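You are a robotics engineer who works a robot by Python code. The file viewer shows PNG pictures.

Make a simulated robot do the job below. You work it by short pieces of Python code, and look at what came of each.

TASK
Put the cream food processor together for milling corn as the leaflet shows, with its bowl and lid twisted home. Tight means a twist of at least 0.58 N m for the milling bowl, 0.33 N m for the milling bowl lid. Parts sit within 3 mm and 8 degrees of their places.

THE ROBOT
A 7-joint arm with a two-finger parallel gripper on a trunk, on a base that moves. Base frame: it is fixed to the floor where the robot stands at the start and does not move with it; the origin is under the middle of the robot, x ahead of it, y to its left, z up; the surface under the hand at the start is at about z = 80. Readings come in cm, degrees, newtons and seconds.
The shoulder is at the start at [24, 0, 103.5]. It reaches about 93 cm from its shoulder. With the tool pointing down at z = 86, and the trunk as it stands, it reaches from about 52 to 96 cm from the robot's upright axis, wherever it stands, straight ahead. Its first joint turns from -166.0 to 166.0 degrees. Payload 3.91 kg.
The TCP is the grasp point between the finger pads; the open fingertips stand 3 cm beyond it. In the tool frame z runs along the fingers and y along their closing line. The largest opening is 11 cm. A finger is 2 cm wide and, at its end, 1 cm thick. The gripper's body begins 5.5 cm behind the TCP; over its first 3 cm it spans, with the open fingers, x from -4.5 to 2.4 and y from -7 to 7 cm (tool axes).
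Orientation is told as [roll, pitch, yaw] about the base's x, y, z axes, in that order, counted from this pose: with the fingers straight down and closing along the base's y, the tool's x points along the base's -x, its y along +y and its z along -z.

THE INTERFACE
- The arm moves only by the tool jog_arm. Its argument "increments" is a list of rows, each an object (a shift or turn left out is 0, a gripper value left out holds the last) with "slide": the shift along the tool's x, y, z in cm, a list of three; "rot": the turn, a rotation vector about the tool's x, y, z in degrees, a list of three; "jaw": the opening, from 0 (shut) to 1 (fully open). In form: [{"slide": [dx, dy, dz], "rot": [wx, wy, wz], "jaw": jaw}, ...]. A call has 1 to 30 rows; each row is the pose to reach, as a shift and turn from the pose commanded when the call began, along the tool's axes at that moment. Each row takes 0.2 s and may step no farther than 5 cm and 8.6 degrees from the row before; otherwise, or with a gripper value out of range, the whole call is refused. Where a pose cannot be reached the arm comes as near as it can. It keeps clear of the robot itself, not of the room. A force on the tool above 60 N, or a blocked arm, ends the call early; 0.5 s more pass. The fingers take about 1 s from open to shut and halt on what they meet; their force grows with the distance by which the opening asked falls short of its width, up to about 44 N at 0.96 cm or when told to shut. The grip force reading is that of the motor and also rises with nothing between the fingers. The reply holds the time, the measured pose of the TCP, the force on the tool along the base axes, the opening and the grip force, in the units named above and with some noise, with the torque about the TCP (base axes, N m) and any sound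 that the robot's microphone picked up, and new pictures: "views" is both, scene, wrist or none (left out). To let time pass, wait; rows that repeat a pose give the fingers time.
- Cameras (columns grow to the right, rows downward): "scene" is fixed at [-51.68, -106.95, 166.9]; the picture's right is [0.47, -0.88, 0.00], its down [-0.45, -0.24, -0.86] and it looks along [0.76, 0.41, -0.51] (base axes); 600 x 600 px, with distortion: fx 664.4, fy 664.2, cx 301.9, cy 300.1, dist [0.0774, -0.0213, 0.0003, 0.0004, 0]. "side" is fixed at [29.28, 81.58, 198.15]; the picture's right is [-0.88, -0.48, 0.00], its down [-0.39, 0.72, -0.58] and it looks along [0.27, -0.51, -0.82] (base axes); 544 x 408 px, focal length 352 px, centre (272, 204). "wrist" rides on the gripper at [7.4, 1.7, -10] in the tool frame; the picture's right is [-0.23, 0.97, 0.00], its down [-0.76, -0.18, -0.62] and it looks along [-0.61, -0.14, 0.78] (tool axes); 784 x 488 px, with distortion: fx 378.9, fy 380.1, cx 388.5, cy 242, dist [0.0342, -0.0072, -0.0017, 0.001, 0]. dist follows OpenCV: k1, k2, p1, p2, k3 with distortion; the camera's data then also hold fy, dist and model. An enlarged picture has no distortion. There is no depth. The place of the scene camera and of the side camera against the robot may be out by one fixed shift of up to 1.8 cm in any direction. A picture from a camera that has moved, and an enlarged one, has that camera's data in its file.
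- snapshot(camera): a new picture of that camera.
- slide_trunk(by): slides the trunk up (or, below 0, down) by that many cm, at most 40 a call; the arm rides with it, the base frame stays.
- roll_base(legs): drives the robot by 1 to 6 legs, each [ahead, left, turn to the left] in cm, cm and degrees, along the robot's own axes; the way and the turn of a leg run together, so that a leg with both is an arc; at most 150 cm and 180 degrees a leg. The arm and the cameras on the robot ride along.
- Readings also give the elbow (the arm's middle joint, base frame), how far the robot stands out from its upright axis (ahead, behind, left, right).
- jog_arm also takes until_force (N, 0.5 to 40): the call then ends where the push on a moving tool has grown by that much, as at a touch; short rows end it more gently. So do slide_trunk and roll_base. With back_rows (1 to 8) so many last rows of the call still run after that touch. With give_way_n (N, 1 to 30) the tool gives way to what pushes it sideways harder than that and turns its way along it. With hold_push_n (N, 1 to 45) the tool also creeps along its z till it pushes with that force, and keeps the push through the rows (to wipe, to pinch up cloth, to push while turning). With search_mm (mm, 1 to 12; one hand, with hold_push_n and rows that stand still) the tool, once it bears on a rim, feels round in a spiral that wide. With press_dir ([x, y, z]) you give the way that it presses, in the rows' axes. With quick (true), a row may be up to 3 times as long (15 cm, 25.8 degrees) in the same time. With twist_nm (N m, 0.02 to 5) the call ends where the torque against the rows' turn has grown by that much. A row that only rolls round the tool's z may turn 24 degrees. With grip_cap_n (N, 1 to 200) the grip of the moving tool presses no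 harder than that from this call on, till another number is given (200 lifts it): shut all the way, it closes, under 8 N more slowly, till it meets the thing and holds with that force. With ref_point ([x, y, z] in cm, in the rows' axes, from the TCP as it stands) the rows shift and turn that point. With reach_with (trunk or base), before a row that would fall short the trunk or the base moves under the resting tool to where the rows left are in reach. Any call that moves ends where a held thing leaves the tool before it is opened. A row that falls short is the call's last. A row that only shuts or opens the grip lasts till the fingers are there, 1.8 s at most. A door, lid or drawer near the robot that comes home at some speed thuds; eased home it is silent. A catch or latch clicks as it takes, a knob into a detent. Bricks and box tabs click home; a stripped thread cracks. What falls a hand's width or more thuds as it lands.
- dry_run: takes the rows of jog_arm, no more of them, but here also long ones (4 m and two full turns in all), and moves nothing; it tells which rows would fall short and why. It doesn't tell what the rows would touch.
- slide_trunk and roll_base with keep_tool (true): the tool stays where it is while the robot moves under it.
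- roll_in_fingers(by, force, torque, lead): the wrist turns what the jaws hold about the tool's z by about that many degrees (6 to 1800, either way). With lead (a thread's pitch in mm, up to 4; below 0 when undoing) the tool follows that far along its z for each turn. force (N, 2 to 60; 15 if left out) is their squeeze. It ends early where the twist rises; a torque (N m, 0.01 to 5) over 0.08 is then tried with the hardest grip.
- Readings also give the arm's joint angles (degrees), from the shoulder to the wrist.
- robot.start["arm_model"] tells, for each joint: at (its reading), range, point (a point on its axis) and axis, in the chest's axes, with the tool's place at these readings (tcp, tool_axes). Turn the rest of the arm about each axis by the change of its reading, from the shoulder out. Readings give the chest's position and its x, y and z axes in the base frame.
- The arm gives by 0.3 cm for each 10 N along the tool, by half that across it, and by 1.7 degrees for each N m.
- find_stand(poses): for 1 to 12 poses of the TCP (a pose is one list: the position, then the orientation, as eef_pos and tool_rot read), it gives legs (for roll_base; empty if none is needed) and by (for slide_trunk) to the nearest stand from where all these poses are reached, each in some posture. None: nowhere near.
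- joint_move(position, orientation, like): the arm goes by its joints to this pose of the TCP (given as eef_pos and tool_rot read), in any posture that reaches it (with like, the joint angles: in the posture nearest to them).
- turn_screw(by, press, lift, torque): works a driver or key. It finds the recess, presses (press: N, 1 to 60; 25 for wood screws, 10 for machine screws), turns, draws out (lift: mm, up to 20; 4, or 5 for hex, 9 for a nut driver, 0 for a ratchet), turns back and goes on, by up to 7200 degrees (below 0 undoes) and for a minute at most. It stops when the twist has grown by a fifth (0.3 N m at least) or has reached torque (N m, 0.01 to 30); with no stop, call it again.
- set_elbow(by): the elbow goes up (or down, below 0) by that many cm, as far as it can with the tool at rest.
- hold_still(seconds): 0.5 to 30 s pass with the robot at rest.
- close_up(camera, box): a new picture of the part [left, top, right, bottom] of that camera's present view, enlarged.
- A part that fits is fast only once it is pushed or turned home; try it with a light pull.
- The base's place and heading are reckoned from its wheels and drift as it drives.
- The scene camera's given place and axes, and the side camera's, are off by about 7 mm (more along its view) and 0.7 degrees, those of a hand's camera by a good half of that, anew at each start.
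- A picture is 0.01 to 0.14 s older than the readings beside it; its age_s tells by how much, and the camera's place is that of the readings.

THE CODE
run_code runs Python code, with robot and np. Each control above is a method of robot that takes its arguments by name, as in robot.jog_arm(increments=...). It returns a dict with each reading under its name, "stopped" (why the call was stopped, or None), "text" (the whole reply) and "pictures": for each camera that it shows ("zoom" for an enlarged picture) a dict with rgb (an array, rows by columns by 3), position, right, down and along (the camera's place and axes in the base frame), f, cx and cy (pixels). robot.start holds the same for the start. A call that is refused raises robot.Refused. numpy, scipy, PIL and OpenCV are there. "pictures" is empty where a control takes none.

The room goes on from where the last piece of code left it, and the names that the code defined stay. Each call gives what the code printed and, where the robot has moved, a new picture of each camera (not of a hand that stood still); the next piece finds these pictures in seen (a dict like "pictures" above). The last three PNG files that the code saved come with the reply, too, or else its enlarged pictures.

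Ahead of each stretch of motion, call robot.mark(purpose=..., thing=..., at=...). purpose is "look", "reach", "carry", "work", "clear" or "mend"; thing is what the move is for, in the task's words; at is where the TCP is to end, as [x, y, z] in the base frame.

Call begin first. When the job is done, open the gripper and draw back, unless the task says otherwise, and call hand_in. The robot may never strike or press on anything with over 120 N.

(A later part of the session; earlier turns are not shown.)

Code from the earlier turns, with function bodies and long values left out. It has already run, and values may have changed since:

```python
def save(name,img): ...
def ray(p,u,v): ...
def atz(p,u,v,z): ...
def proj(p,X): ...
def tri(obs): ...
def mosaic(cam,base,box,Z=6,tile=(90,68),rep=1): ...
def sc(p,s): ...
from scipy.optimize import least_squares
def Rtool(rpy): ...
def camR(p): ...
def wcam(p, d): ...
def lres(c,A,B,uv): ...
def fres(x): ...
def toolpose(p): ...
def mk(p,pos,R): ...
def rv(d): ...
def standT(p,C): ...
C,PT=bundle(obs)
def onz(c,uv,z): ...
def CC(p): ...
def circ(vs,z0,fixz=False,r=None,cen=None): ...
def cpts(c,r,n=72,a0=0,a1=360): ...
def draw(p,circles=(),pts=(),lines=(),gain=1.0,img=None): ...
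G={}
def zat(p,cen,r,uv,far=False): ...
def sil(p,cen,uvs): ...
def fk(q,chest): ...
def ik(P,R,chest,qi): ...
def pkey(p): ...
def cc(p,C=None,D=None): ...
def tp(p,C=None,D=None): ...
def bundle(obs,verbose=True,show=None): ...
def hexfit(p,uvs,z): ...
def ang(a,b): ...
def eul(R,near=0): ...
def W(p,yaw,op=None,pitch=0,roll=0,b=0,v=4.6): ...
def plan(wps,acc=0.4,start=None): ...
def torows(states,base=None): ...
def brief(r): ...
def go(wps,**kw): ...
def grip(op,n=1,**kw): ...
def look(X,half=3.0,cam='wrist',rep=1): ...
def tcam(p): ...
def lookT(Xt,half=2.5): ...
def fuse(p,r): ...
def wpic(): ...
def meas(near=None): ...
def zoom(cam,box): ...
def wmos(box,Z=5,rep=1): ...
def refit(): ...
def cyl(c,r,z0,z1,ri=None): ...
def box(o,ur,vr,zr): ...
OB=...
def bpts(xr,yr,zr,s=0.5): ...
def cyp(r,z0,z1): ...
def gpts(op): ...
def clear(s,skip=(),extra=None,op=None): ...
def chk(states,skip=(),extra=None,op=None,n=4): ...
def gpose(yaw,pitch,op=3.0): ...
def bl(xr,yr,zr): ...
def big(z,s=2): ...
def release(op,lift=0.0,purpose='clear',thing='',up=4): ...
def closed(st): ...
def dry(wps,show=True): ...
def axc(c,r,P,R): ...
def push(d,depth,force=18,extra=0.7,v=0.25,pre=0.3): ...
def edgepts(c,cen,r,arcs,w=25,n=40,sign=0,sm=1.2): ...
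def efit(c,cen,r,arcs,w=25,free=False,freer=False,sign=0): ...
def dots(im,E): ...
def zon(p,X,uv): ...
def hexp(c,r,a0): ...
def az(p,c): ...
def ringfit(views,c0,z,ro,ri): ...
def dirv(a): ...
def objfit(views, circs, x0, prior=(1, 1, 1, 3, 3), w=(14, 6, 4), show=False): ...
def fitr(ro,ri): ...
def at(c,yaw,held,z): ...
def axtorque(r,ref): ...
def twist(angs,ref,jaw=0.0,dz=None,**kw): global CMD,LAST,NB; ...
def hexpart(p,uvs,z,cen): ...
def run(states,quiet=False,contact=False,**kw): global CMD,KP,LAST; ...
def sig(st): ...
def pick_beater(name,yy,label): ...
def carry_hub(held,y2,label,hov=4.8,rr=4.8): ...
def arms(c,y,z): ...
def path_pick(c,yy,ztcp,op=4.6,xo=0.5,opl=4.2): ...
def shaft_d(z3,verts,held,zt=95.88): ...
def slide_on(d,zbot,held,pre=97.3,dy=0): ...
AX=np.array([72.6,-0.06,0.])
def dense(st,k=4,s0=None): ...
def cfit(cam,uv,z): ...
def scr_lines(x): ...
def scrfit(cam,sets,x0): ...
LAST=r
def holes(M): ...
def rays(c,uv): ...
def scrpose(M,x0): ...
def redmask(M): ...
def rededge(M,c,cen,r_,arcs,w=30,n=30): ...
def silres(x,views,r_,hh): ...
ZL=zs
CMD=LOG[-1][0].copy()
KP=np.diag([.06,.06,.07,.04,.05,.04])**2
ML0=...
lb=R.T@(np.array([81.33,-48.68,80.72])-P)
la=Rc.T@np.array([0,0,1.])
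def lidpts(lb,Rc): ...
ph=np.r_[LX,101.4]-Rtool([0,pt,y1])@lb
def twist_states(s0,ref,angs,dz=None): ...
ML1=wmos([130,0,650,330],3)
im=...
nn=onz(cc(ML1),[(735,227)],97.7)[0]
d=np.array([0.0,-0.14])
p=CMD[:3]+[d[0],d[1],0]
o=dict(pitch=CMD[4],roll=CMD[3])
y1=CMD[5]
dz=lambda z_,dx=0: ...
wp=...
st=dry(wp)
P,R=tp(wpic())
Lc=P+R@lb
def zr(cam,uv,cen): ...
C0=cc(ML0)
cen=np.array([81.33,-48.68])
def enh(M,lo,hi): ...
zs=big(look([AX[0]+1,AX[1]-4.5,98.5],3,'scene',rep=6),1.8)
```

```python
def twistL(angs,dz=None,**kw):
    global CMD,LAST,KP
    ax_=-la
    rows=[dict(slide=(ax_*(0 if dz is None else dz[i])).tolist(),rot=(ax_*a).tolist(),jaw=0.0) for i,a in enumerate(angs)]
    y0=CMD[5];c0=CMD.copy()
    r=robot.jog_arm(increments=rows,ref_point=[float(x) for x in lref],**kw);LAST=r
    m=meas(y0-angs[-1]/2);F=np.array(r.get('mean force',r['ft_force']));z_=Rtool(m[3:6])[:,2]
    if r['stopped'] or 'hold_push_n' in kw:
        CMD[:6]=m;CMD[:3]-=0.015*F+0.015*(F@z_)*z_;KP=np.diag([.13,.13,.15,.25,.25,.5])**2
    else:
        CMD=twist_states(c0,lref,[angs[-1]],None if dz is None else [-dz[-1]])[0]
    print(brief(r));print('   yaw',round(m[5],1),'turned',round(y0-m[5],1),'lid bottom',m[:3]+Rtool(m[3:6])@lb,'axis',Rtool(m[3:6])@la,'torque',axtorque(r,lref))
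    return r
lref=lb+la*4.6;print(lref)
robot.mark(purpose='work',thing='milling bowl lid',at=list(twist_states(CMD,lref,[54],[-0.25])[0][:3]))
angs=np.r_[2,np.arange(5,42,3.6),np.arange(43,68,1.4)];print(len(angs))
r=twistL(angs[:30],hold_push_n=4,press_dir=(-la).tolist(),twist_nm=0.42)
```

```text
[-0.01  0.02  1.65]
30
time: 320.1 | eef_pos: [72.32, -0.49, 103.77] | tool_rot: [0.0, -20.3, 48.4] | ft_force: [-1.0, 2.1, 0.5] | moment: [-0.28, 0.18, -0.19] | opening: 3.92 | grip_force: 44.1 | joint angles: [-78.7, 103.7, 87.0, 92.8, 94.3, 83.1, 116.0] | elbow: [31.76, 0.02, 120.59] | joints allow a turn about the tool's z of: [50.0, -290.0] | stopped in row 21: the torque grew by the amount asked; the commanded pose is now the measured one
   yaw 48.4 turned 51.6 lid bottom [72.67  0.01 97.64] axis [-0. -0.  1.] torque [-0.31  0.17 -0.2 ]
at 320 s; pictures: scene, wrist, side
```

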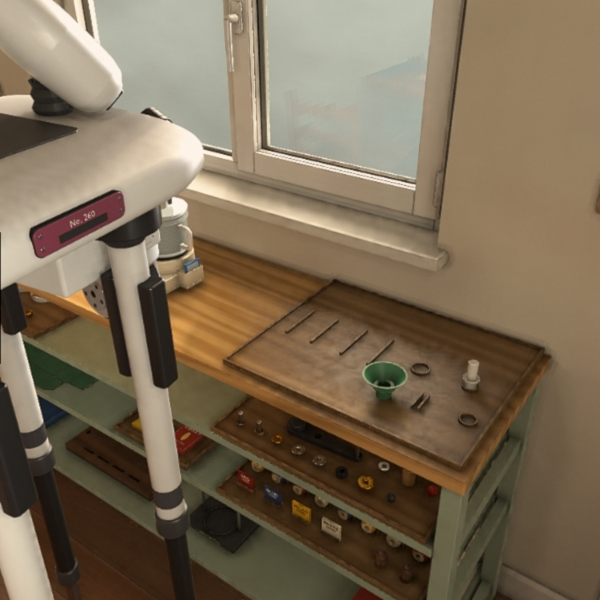

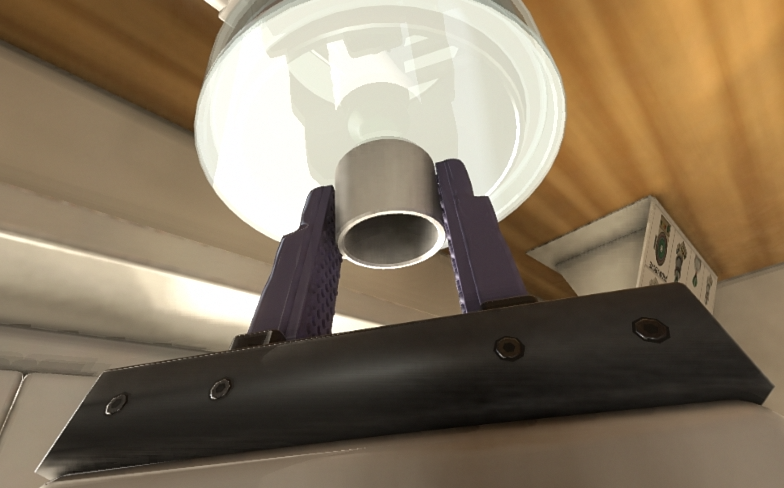

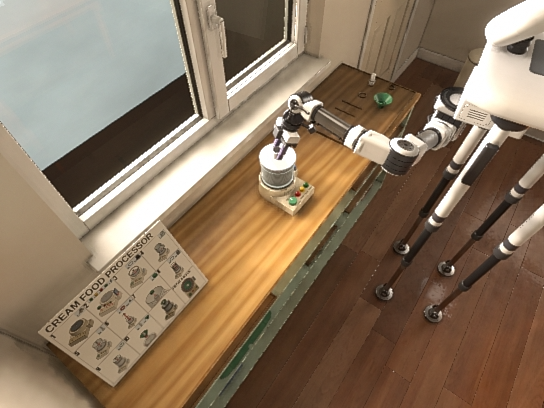

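```python
r=twistL([0.6,1.2,1.2,1.2,1.2],twist_nm=1.0)
```

```text
time: 321.5 | eef_pos: [72.32, -0.49, 103.77] | tool_rot: [0.0, -20.3, 48.3] | ft_force: [0.4, -1.1, -1.1] | mean force: [0.41, -0.48, -0.04] | moment: [0.2, -0.02, 0.64] | opening: 3.92 | grip_force: 44.2 | joint angles: [-78.8, 103.7, 87.0, 92.8, 94.2, 83.1, 116.2] | elbow: [31.56, 0.02, 120.65] | joints allow a turn about the tool's z of: [50.0, -290.0]
   yaw 48.3 turned 0.1 lid bottom [72.66 -0.01 97.63] axis [-0. -0.  1.] torque [ 0.21 -0.01  0.64]
at 322 s; pictures: scene, wrist, side
```

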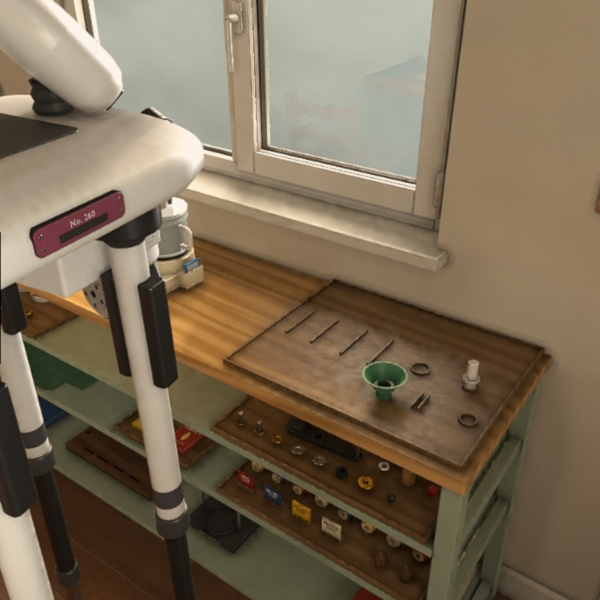

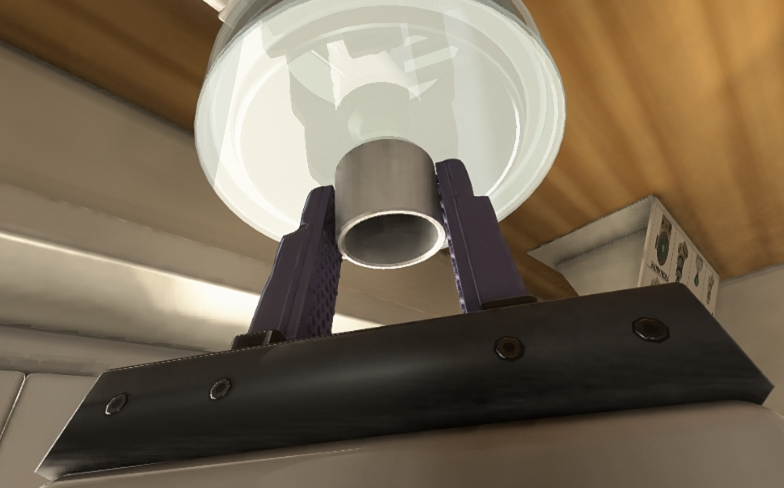

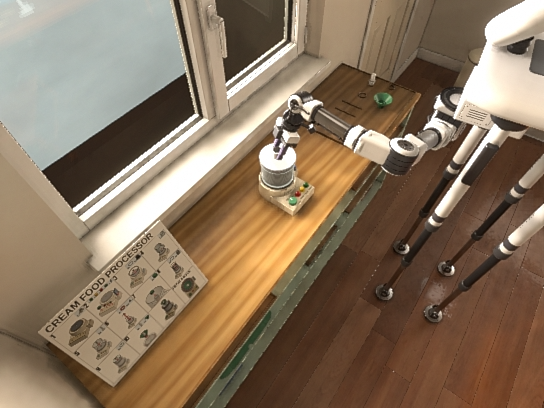

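```python
HT=np.array(G['hopTop'][0][:3]);print(HT,PT['push'])
ZH=big(look([HT[0],HT[1],83.5],5,'scene',rep=4),1.7);save('a.png',draw(ZH,circles=[[*HT,4.49],[HT[0],HT[1],80.72,1.6]],gain=1.4))
ZP=big(look([PT['push'][0],PT['push'][1],84],4,'scene',rep=4),1.7);save('b.png',draw(ZP,circles=[[*PT['push'],1.0]],gain=1.3))
za=zoom('side',[128,318,200,372]);save('c.png',np.clip(big(za,2.2)['rgb']*1.2,0,255).astype(np.uint8))
```

```text
[ 51.06 -71.22  85.85] [ 61.46 -86.11  87.42]
at 322 s; pictures: a.png, b.png, c.png
```

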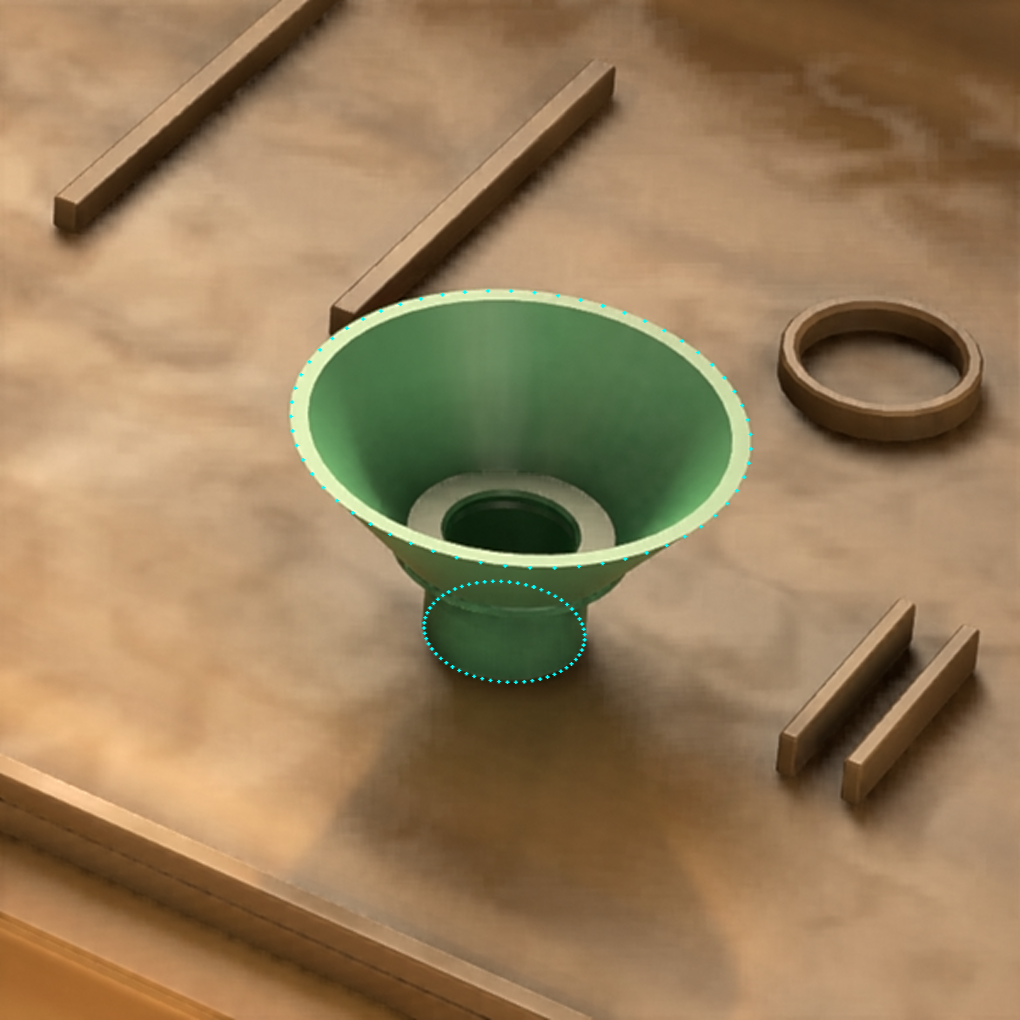

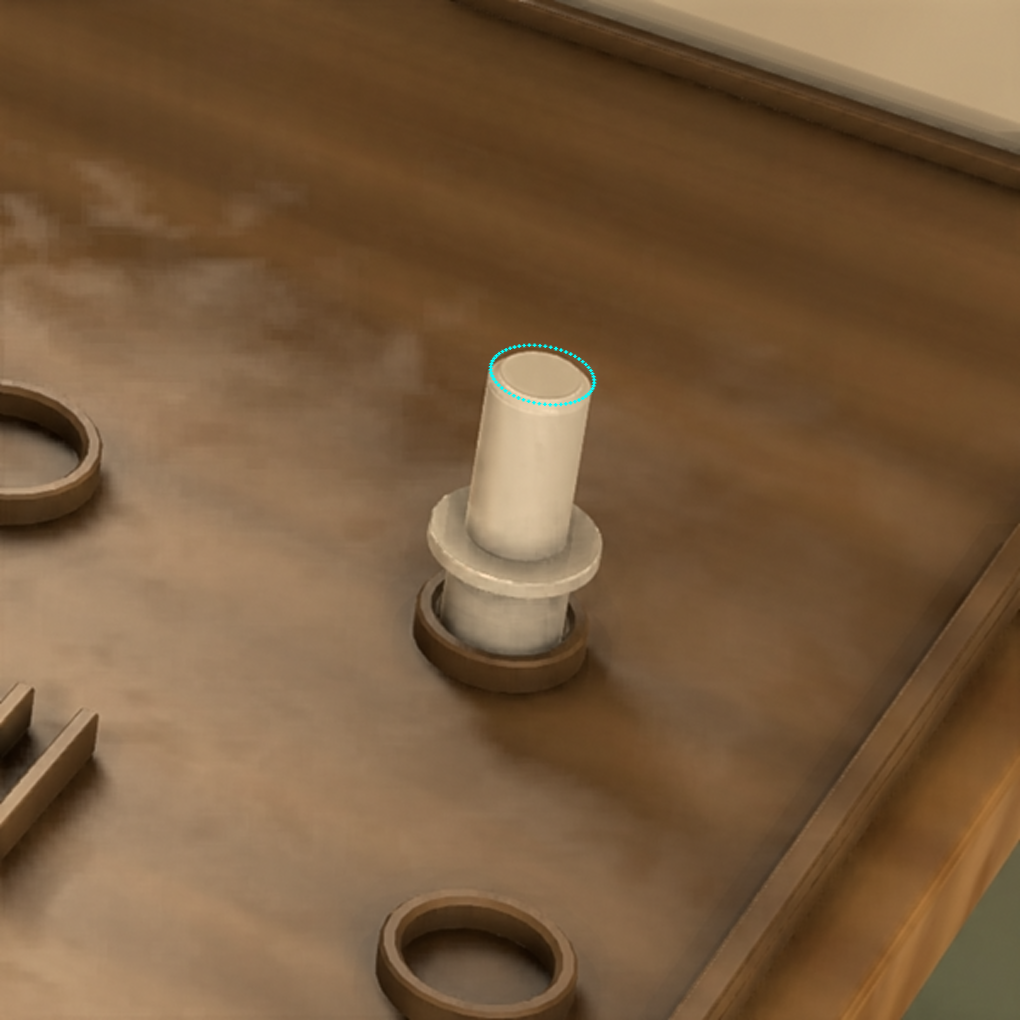

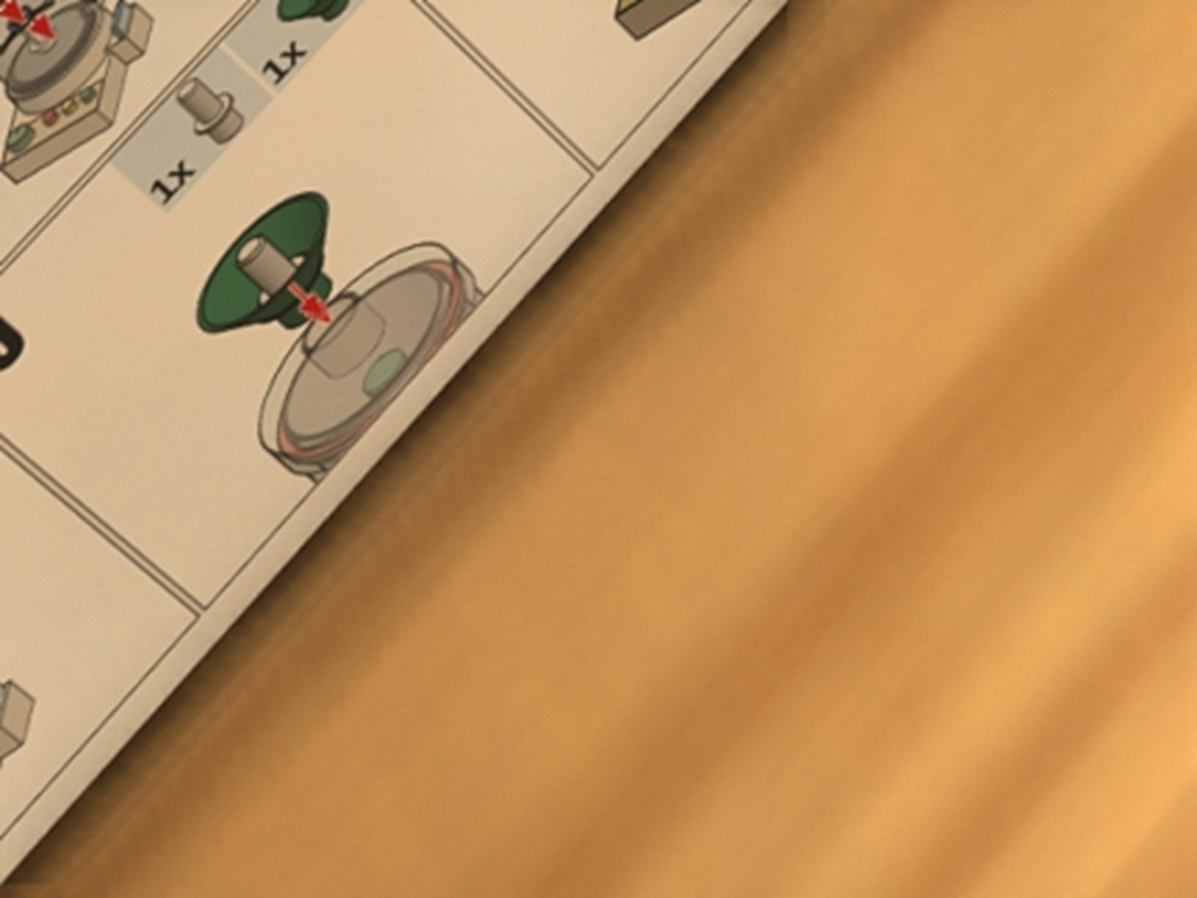

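```python
LX=np.array([72.65,-0.01])
OB['lid']=cyl(LX,6.9,97.6,100.3);OB['tube']=cyl(LX,2.0,100.2,103.5)
r=release(5.8,0.0,thing='milling bowl lid',up=5);print(brief(r));m=meas();print(m,CMD)
CMD[:3]=0.5*(CMD[:3]+m[:3]);CMD[3:6]=0.6*m[3:6]+0.4*CMD[3:6]
zt=Rtool(CMD[3:6])[:,2];yw=45
pg_=np.r_[HT[:2],85.85+1.4]
wp=[W(CMD[:3]-5.5*zt,CMD[5],6.2,pitch=-20,b=2.5),W([62,-32,107],yw,9.5,b=12),W(pg_+[0,0,9],yw,10.9,b=4),W(pg_+[0,0,3.6],yw,10.9,v=2.4)]
st=dry(wp);chk(dense(st),n=6);print(sig(st))
robot.mark(purpose='reach',thing='hopper',at=list(pg_))
r=run(st);print(CMD)
MH=wmos([230,20,550,280],4)
save('a.png',draw(MH,circles=[[*HT,4.49]],gain=1.2))
zs=big(look([AX[0],AX[1],97],9,'side',rep=3),1.8);save('b.png',draw(zs,gain=0.95))
```

```text
time: 322.3 | eef_pos: [72.31, -0.48, 103.77] | tool_rot: [0.0, -20.4, 47.8] | ft_force: [-0.2, 0.4, 0.2] | mean force: [0.27, -0.63, 0.04] | moment: [0.0, -0.02, 0.0] | opening: 5.79 | grip_force: 0.1 | joint angles: [-78.9, 103.7, 87.0, 92.9, 94.2, 83.0, 116.7] | elbow: [31.56, 0.02, 120.65] | joints allow a turn about the tool's z of: [50.0, -290.0]
[ 72.29  -0.48 103.78  -0.01 -20.29  47.82] [ 72.3   -0.49 103.77   0.05 -20.28  47.23   5.8 ]
21 every row is in reach
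clearance [('lid', (0.32, 0)), ('tube', (0.84, 0)), ('screen', (1.6, 0)), ('hop', (2.19, 84)), ('ring2', (2.29, 0)), ('shaft', (3.18, 0))]
[0.63 0.23 0.36 0.25 0.25 0.5 ]
time: 326.9 | eef_pos: [50.98, -71.28, 90.86] | tool_rot: [-0.1, -0.1, 45.1] | ft_force: [-0.6, 0.0, -1.0] | moment: [-0.01, 0.0, -0.01] | opening: 10.88 | grip_force: 0.1 | joint angles: [-0.9, 101.9, 100.0, 108.2, 81.6, 77.1, 29.4] | elbow: [56.81, -36.26, 118.9] | joints allow a turn about the tool's z of: [140.0, -210.0]
   rows 21 meas [ 50.97 -71.26  90.84  -0.03  -0.14  45.08] meas-cmd [-0.09 -0.03 -0.01 -0.03 -0.14  0.08]
[ 50.99 -71.24  90.84  -0.03  -0.04  44.98  10.9 ]
at 327 s; pictures: scene, wrist, side, a.png, b.png
```

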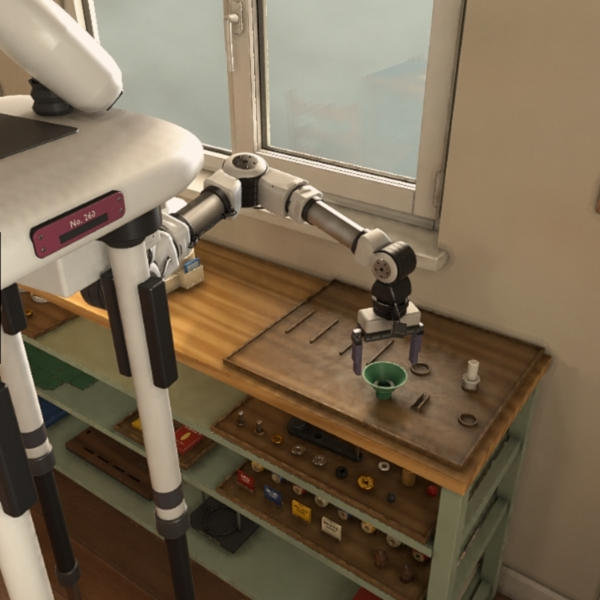

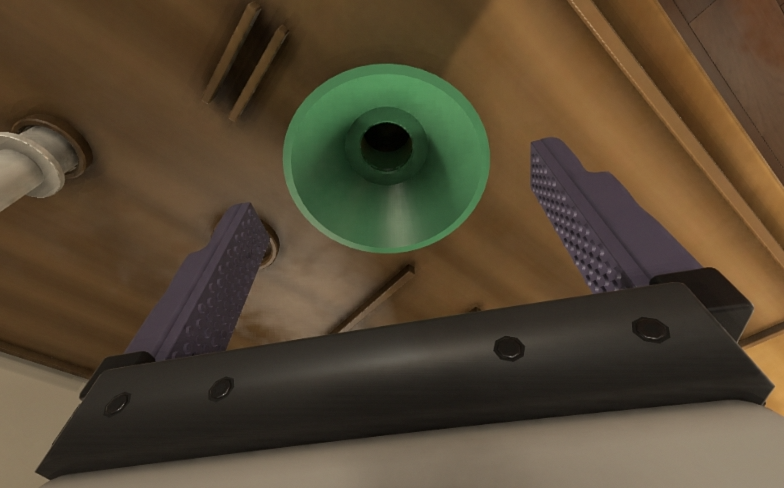

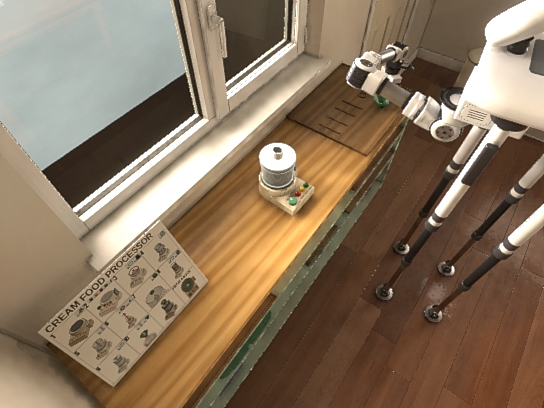

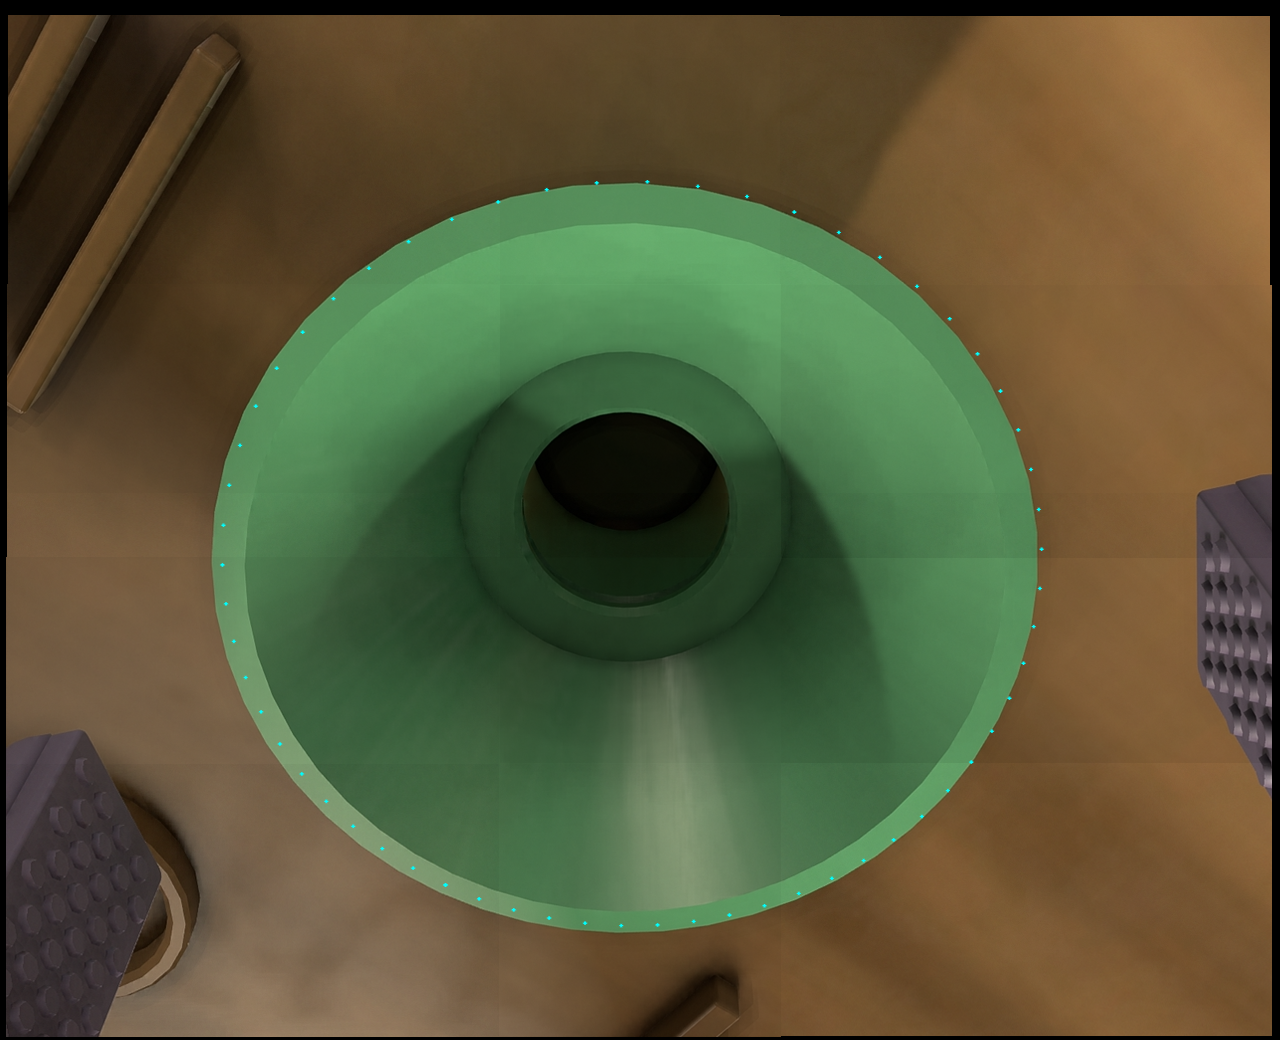

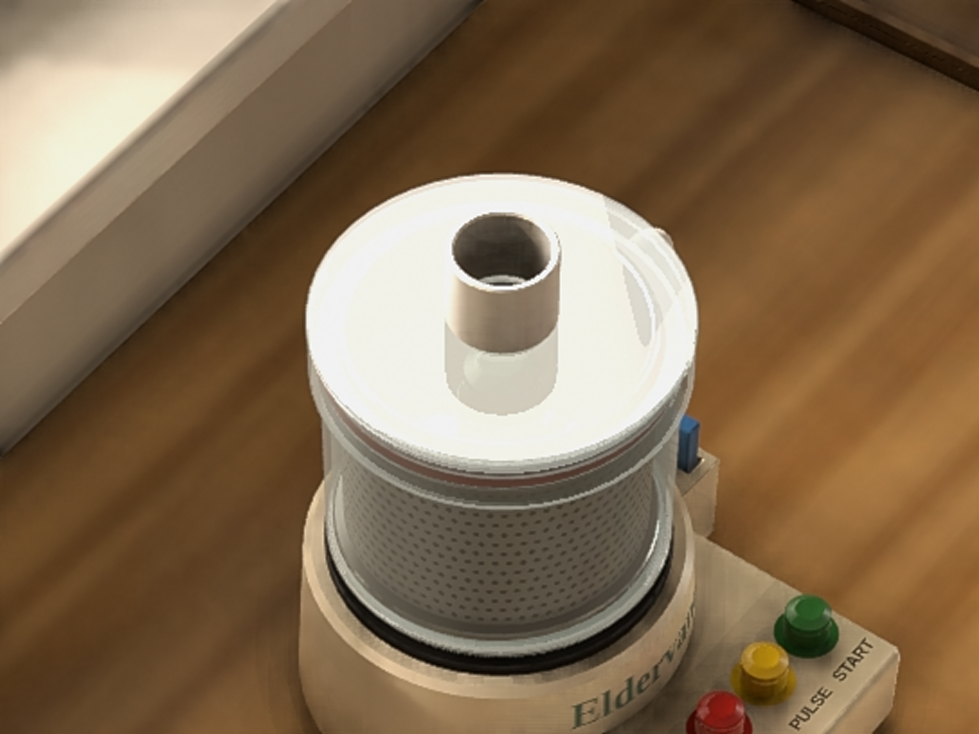

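```python
rimH=[(212,560),(232,435),(305,322),(450,220),(630,183),(795,217),(940,320),(1025,460),(1038,560),(1005,700),(920,820),(780,903),(625,933),(470,902),(330,815),(240,690)]
h=cfit(tcam(MH),rimH,CMD[2]-85.85);print(h)
c=CMD[:3]+Rtool(CMD[3:6])@np.r_[h[0][:2],CMD[2]-85.85];print(c)
pg_=c+[0,0,1.4]
st=dry([W(pg_+[0,0,1.5],yw,10.9,b=0.6,v=1.6),W(pg_,yw,10.3,v=1.0)])
robot.mark(purpose='reach',thing='hopper',at=list(pg_))
r=run(closed(st))
MH0=wmos([210,50,570,350],4)
save('a.png',draw(tcam(MH0),circles=[[0,0,1.4,4.51],[0,0,4.4,2.05],[0,0,4.4,1.3],[0,0,6.53,1.3]],gain=1.3))
```

```text
(array([-0.11, -0.12,  4.52]), 0.017)
[ 51.15 -71.25  85.85]
4 every row is in reach
time: 329.2 | eef_pos: [51.12, -71.18, 87.33] | tool_rot: [-0.1, -0.2, 45.1] | ft_force: [0.9, -0.7, 0.3] | mean force: [0.17, 0.15, -0.05] | moment: [0.0, -0.04, 0.01] | opening: 8.78 | grip_force: 43.9 | joint angles: [-0.2, 99.3, 103.3, 107.7, 85.0, 74.7, 29.0] | elbow: [57.1, -36.91, 117.03] | joints allow a turn about the tool's z of: [140.0, -210.0]
   rows 6 meas [ 51.13 -71.19  87.34   0.01  -0.14  45.17] meas-cmd [-0.02  0.05  0.09  0.01 -0.14  0.17]
at 329 s; pictures: scene, wrist, side, a.png
```

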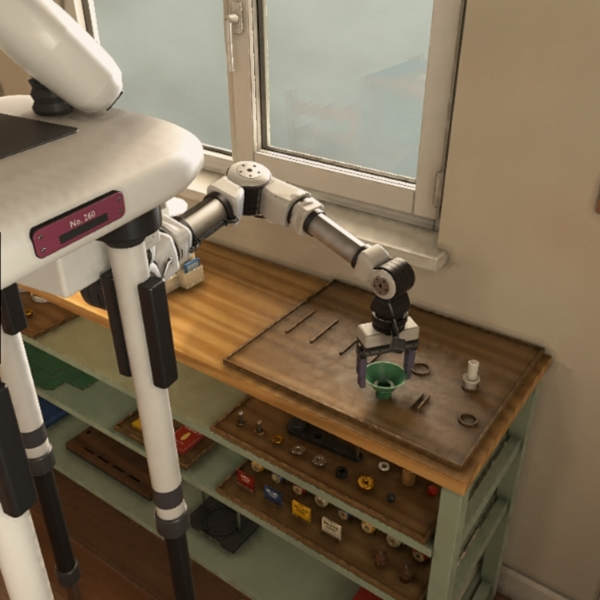

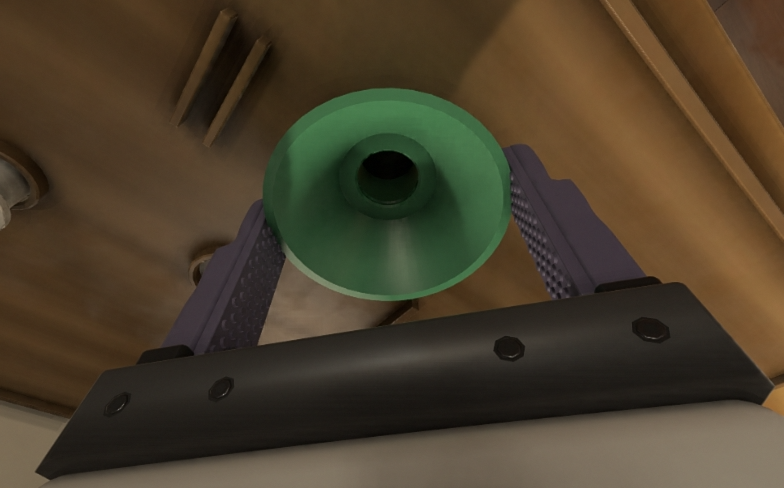

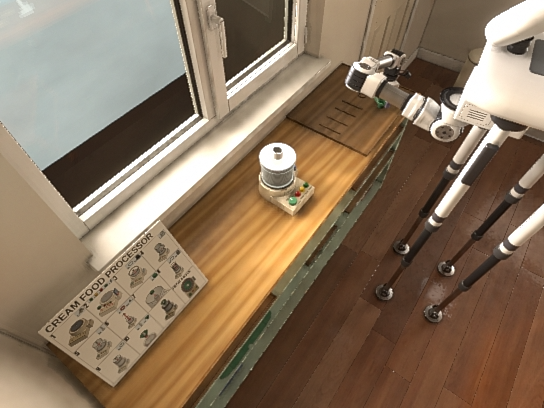

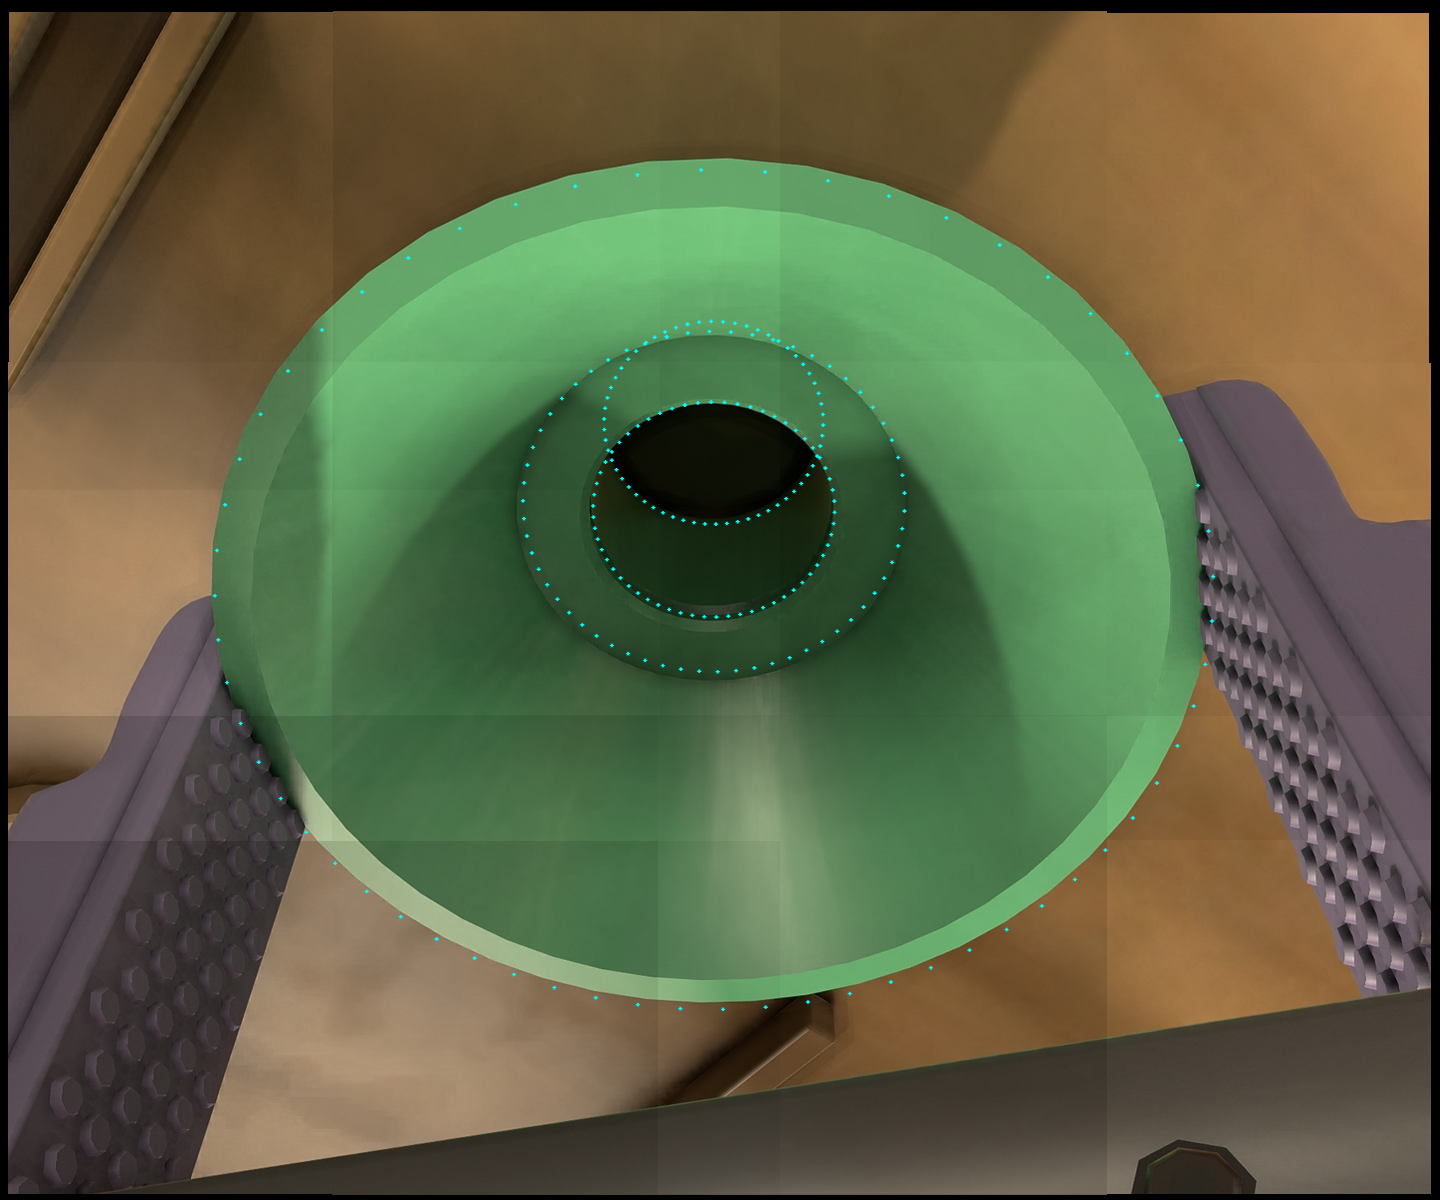

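```python
hh=cfit(tcam(MH0),[(212,580),(232,445),(300,335),(365,275),(480,207),(650,160),(800,165),(960,215),(1110,325),(1185,445),(1198,680),(1100,845),(900,965),(710,1002),(500,960),(330,855)],1.48);print(hh)
held=np.r_[hh[0][:2],6.6];HP=np.vstack([cpts(held,1.6,16),cpts(held-[0,0,5.1],4.5,24),cpts(held-[0,0,2],2.3,16)])
for k in ('hop','hop2'): OB.pop(k,None)
ph=at(LX,yw,held,105.0)
wp=[W(CMD[:3]+[1,2,13],yw,b=8,v=3.2),W([ph[0]-5,-24,ph[2]+1.5],yw,b=11),W(ph,yw,v=3.6)]
st=dry(plan(wp,acc=0.3));chk(dense(st)[3:],n=5,op=8.8,extra=HP)
robot.mark(purpose='carry',thing='hopper',at=list(ph-[0,0,3.5]))
r=run(st)
MH1=wmos([210,0,570,350],4);P,R=tp(MH1);Hc=P+R@held;print(Hc,CMD)
im=draw(tcam(MH1),circles=[[*held[:2],1.48,4.51],[*held[:2],4.4,1.32],[*held[:2],6.6,1.32]],gain=1.0)
save('a.png',draw(MH1,lines=[cpts([*LX,100.26],6.88),cpts([*LX,103.48],1.7)],img=im))
zs=big(look([AX[0],AX[1],105],5,'side',rep=4),1.8);ZS1=zs;save('b.png',draw(zs,gain=0.95,circles=[[*Hc,1.6],[*LX,103.48,1.97]]))
zs=big(look([AX[0],AX[1],103],6,'scene',rep=3),1.6);save('c.png',draw(zs,gain=1.1,circles=[[*Hc,1.6],[*LX,103.48,1.97]]))
```

```text
(array([ 0.06, -0.02,  4.52]), 0.023)
24 every row is in reach
clearance [('floor', (0.94, 0)), ('tube', (1.5, 93)), ('lid', (4.7, 93)), ('screen', (5.52, 85)), ('ring2', (6.25, 84))]
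time: 334.4 | eef_pos: [72.62, 0.07, 111.55] | tool_rot: [0.0, 0.1, 45.2] | ft_force: [0.1, -0.6, 0.0] | moment: [0.01, 0.0, -0.01] | opening: 8.78 | grip_force: 43.9 | joint angles: [-67.5, 104.4, 79.1, 65.9, 80.8, 105.7, 133.8] | elbow: [37.83, -2.65, 121.68] | joints allow a turn about the tool's z of: [30.0, -310.0]
   rows 24 meas [ 72.64   0.09 111.54  -0.01   0.1   45.14] meas-cmd [-0.04  0.04 -0.06 -0.01  0.1   0.14]
[ 72.6    0.02 104.94] [ 72.65   0.07 111.55  -0.01   0.03  45.04   0.  ]
at 334 s; pictures: scene, wrist, side, a.png, b.png, c.png
```

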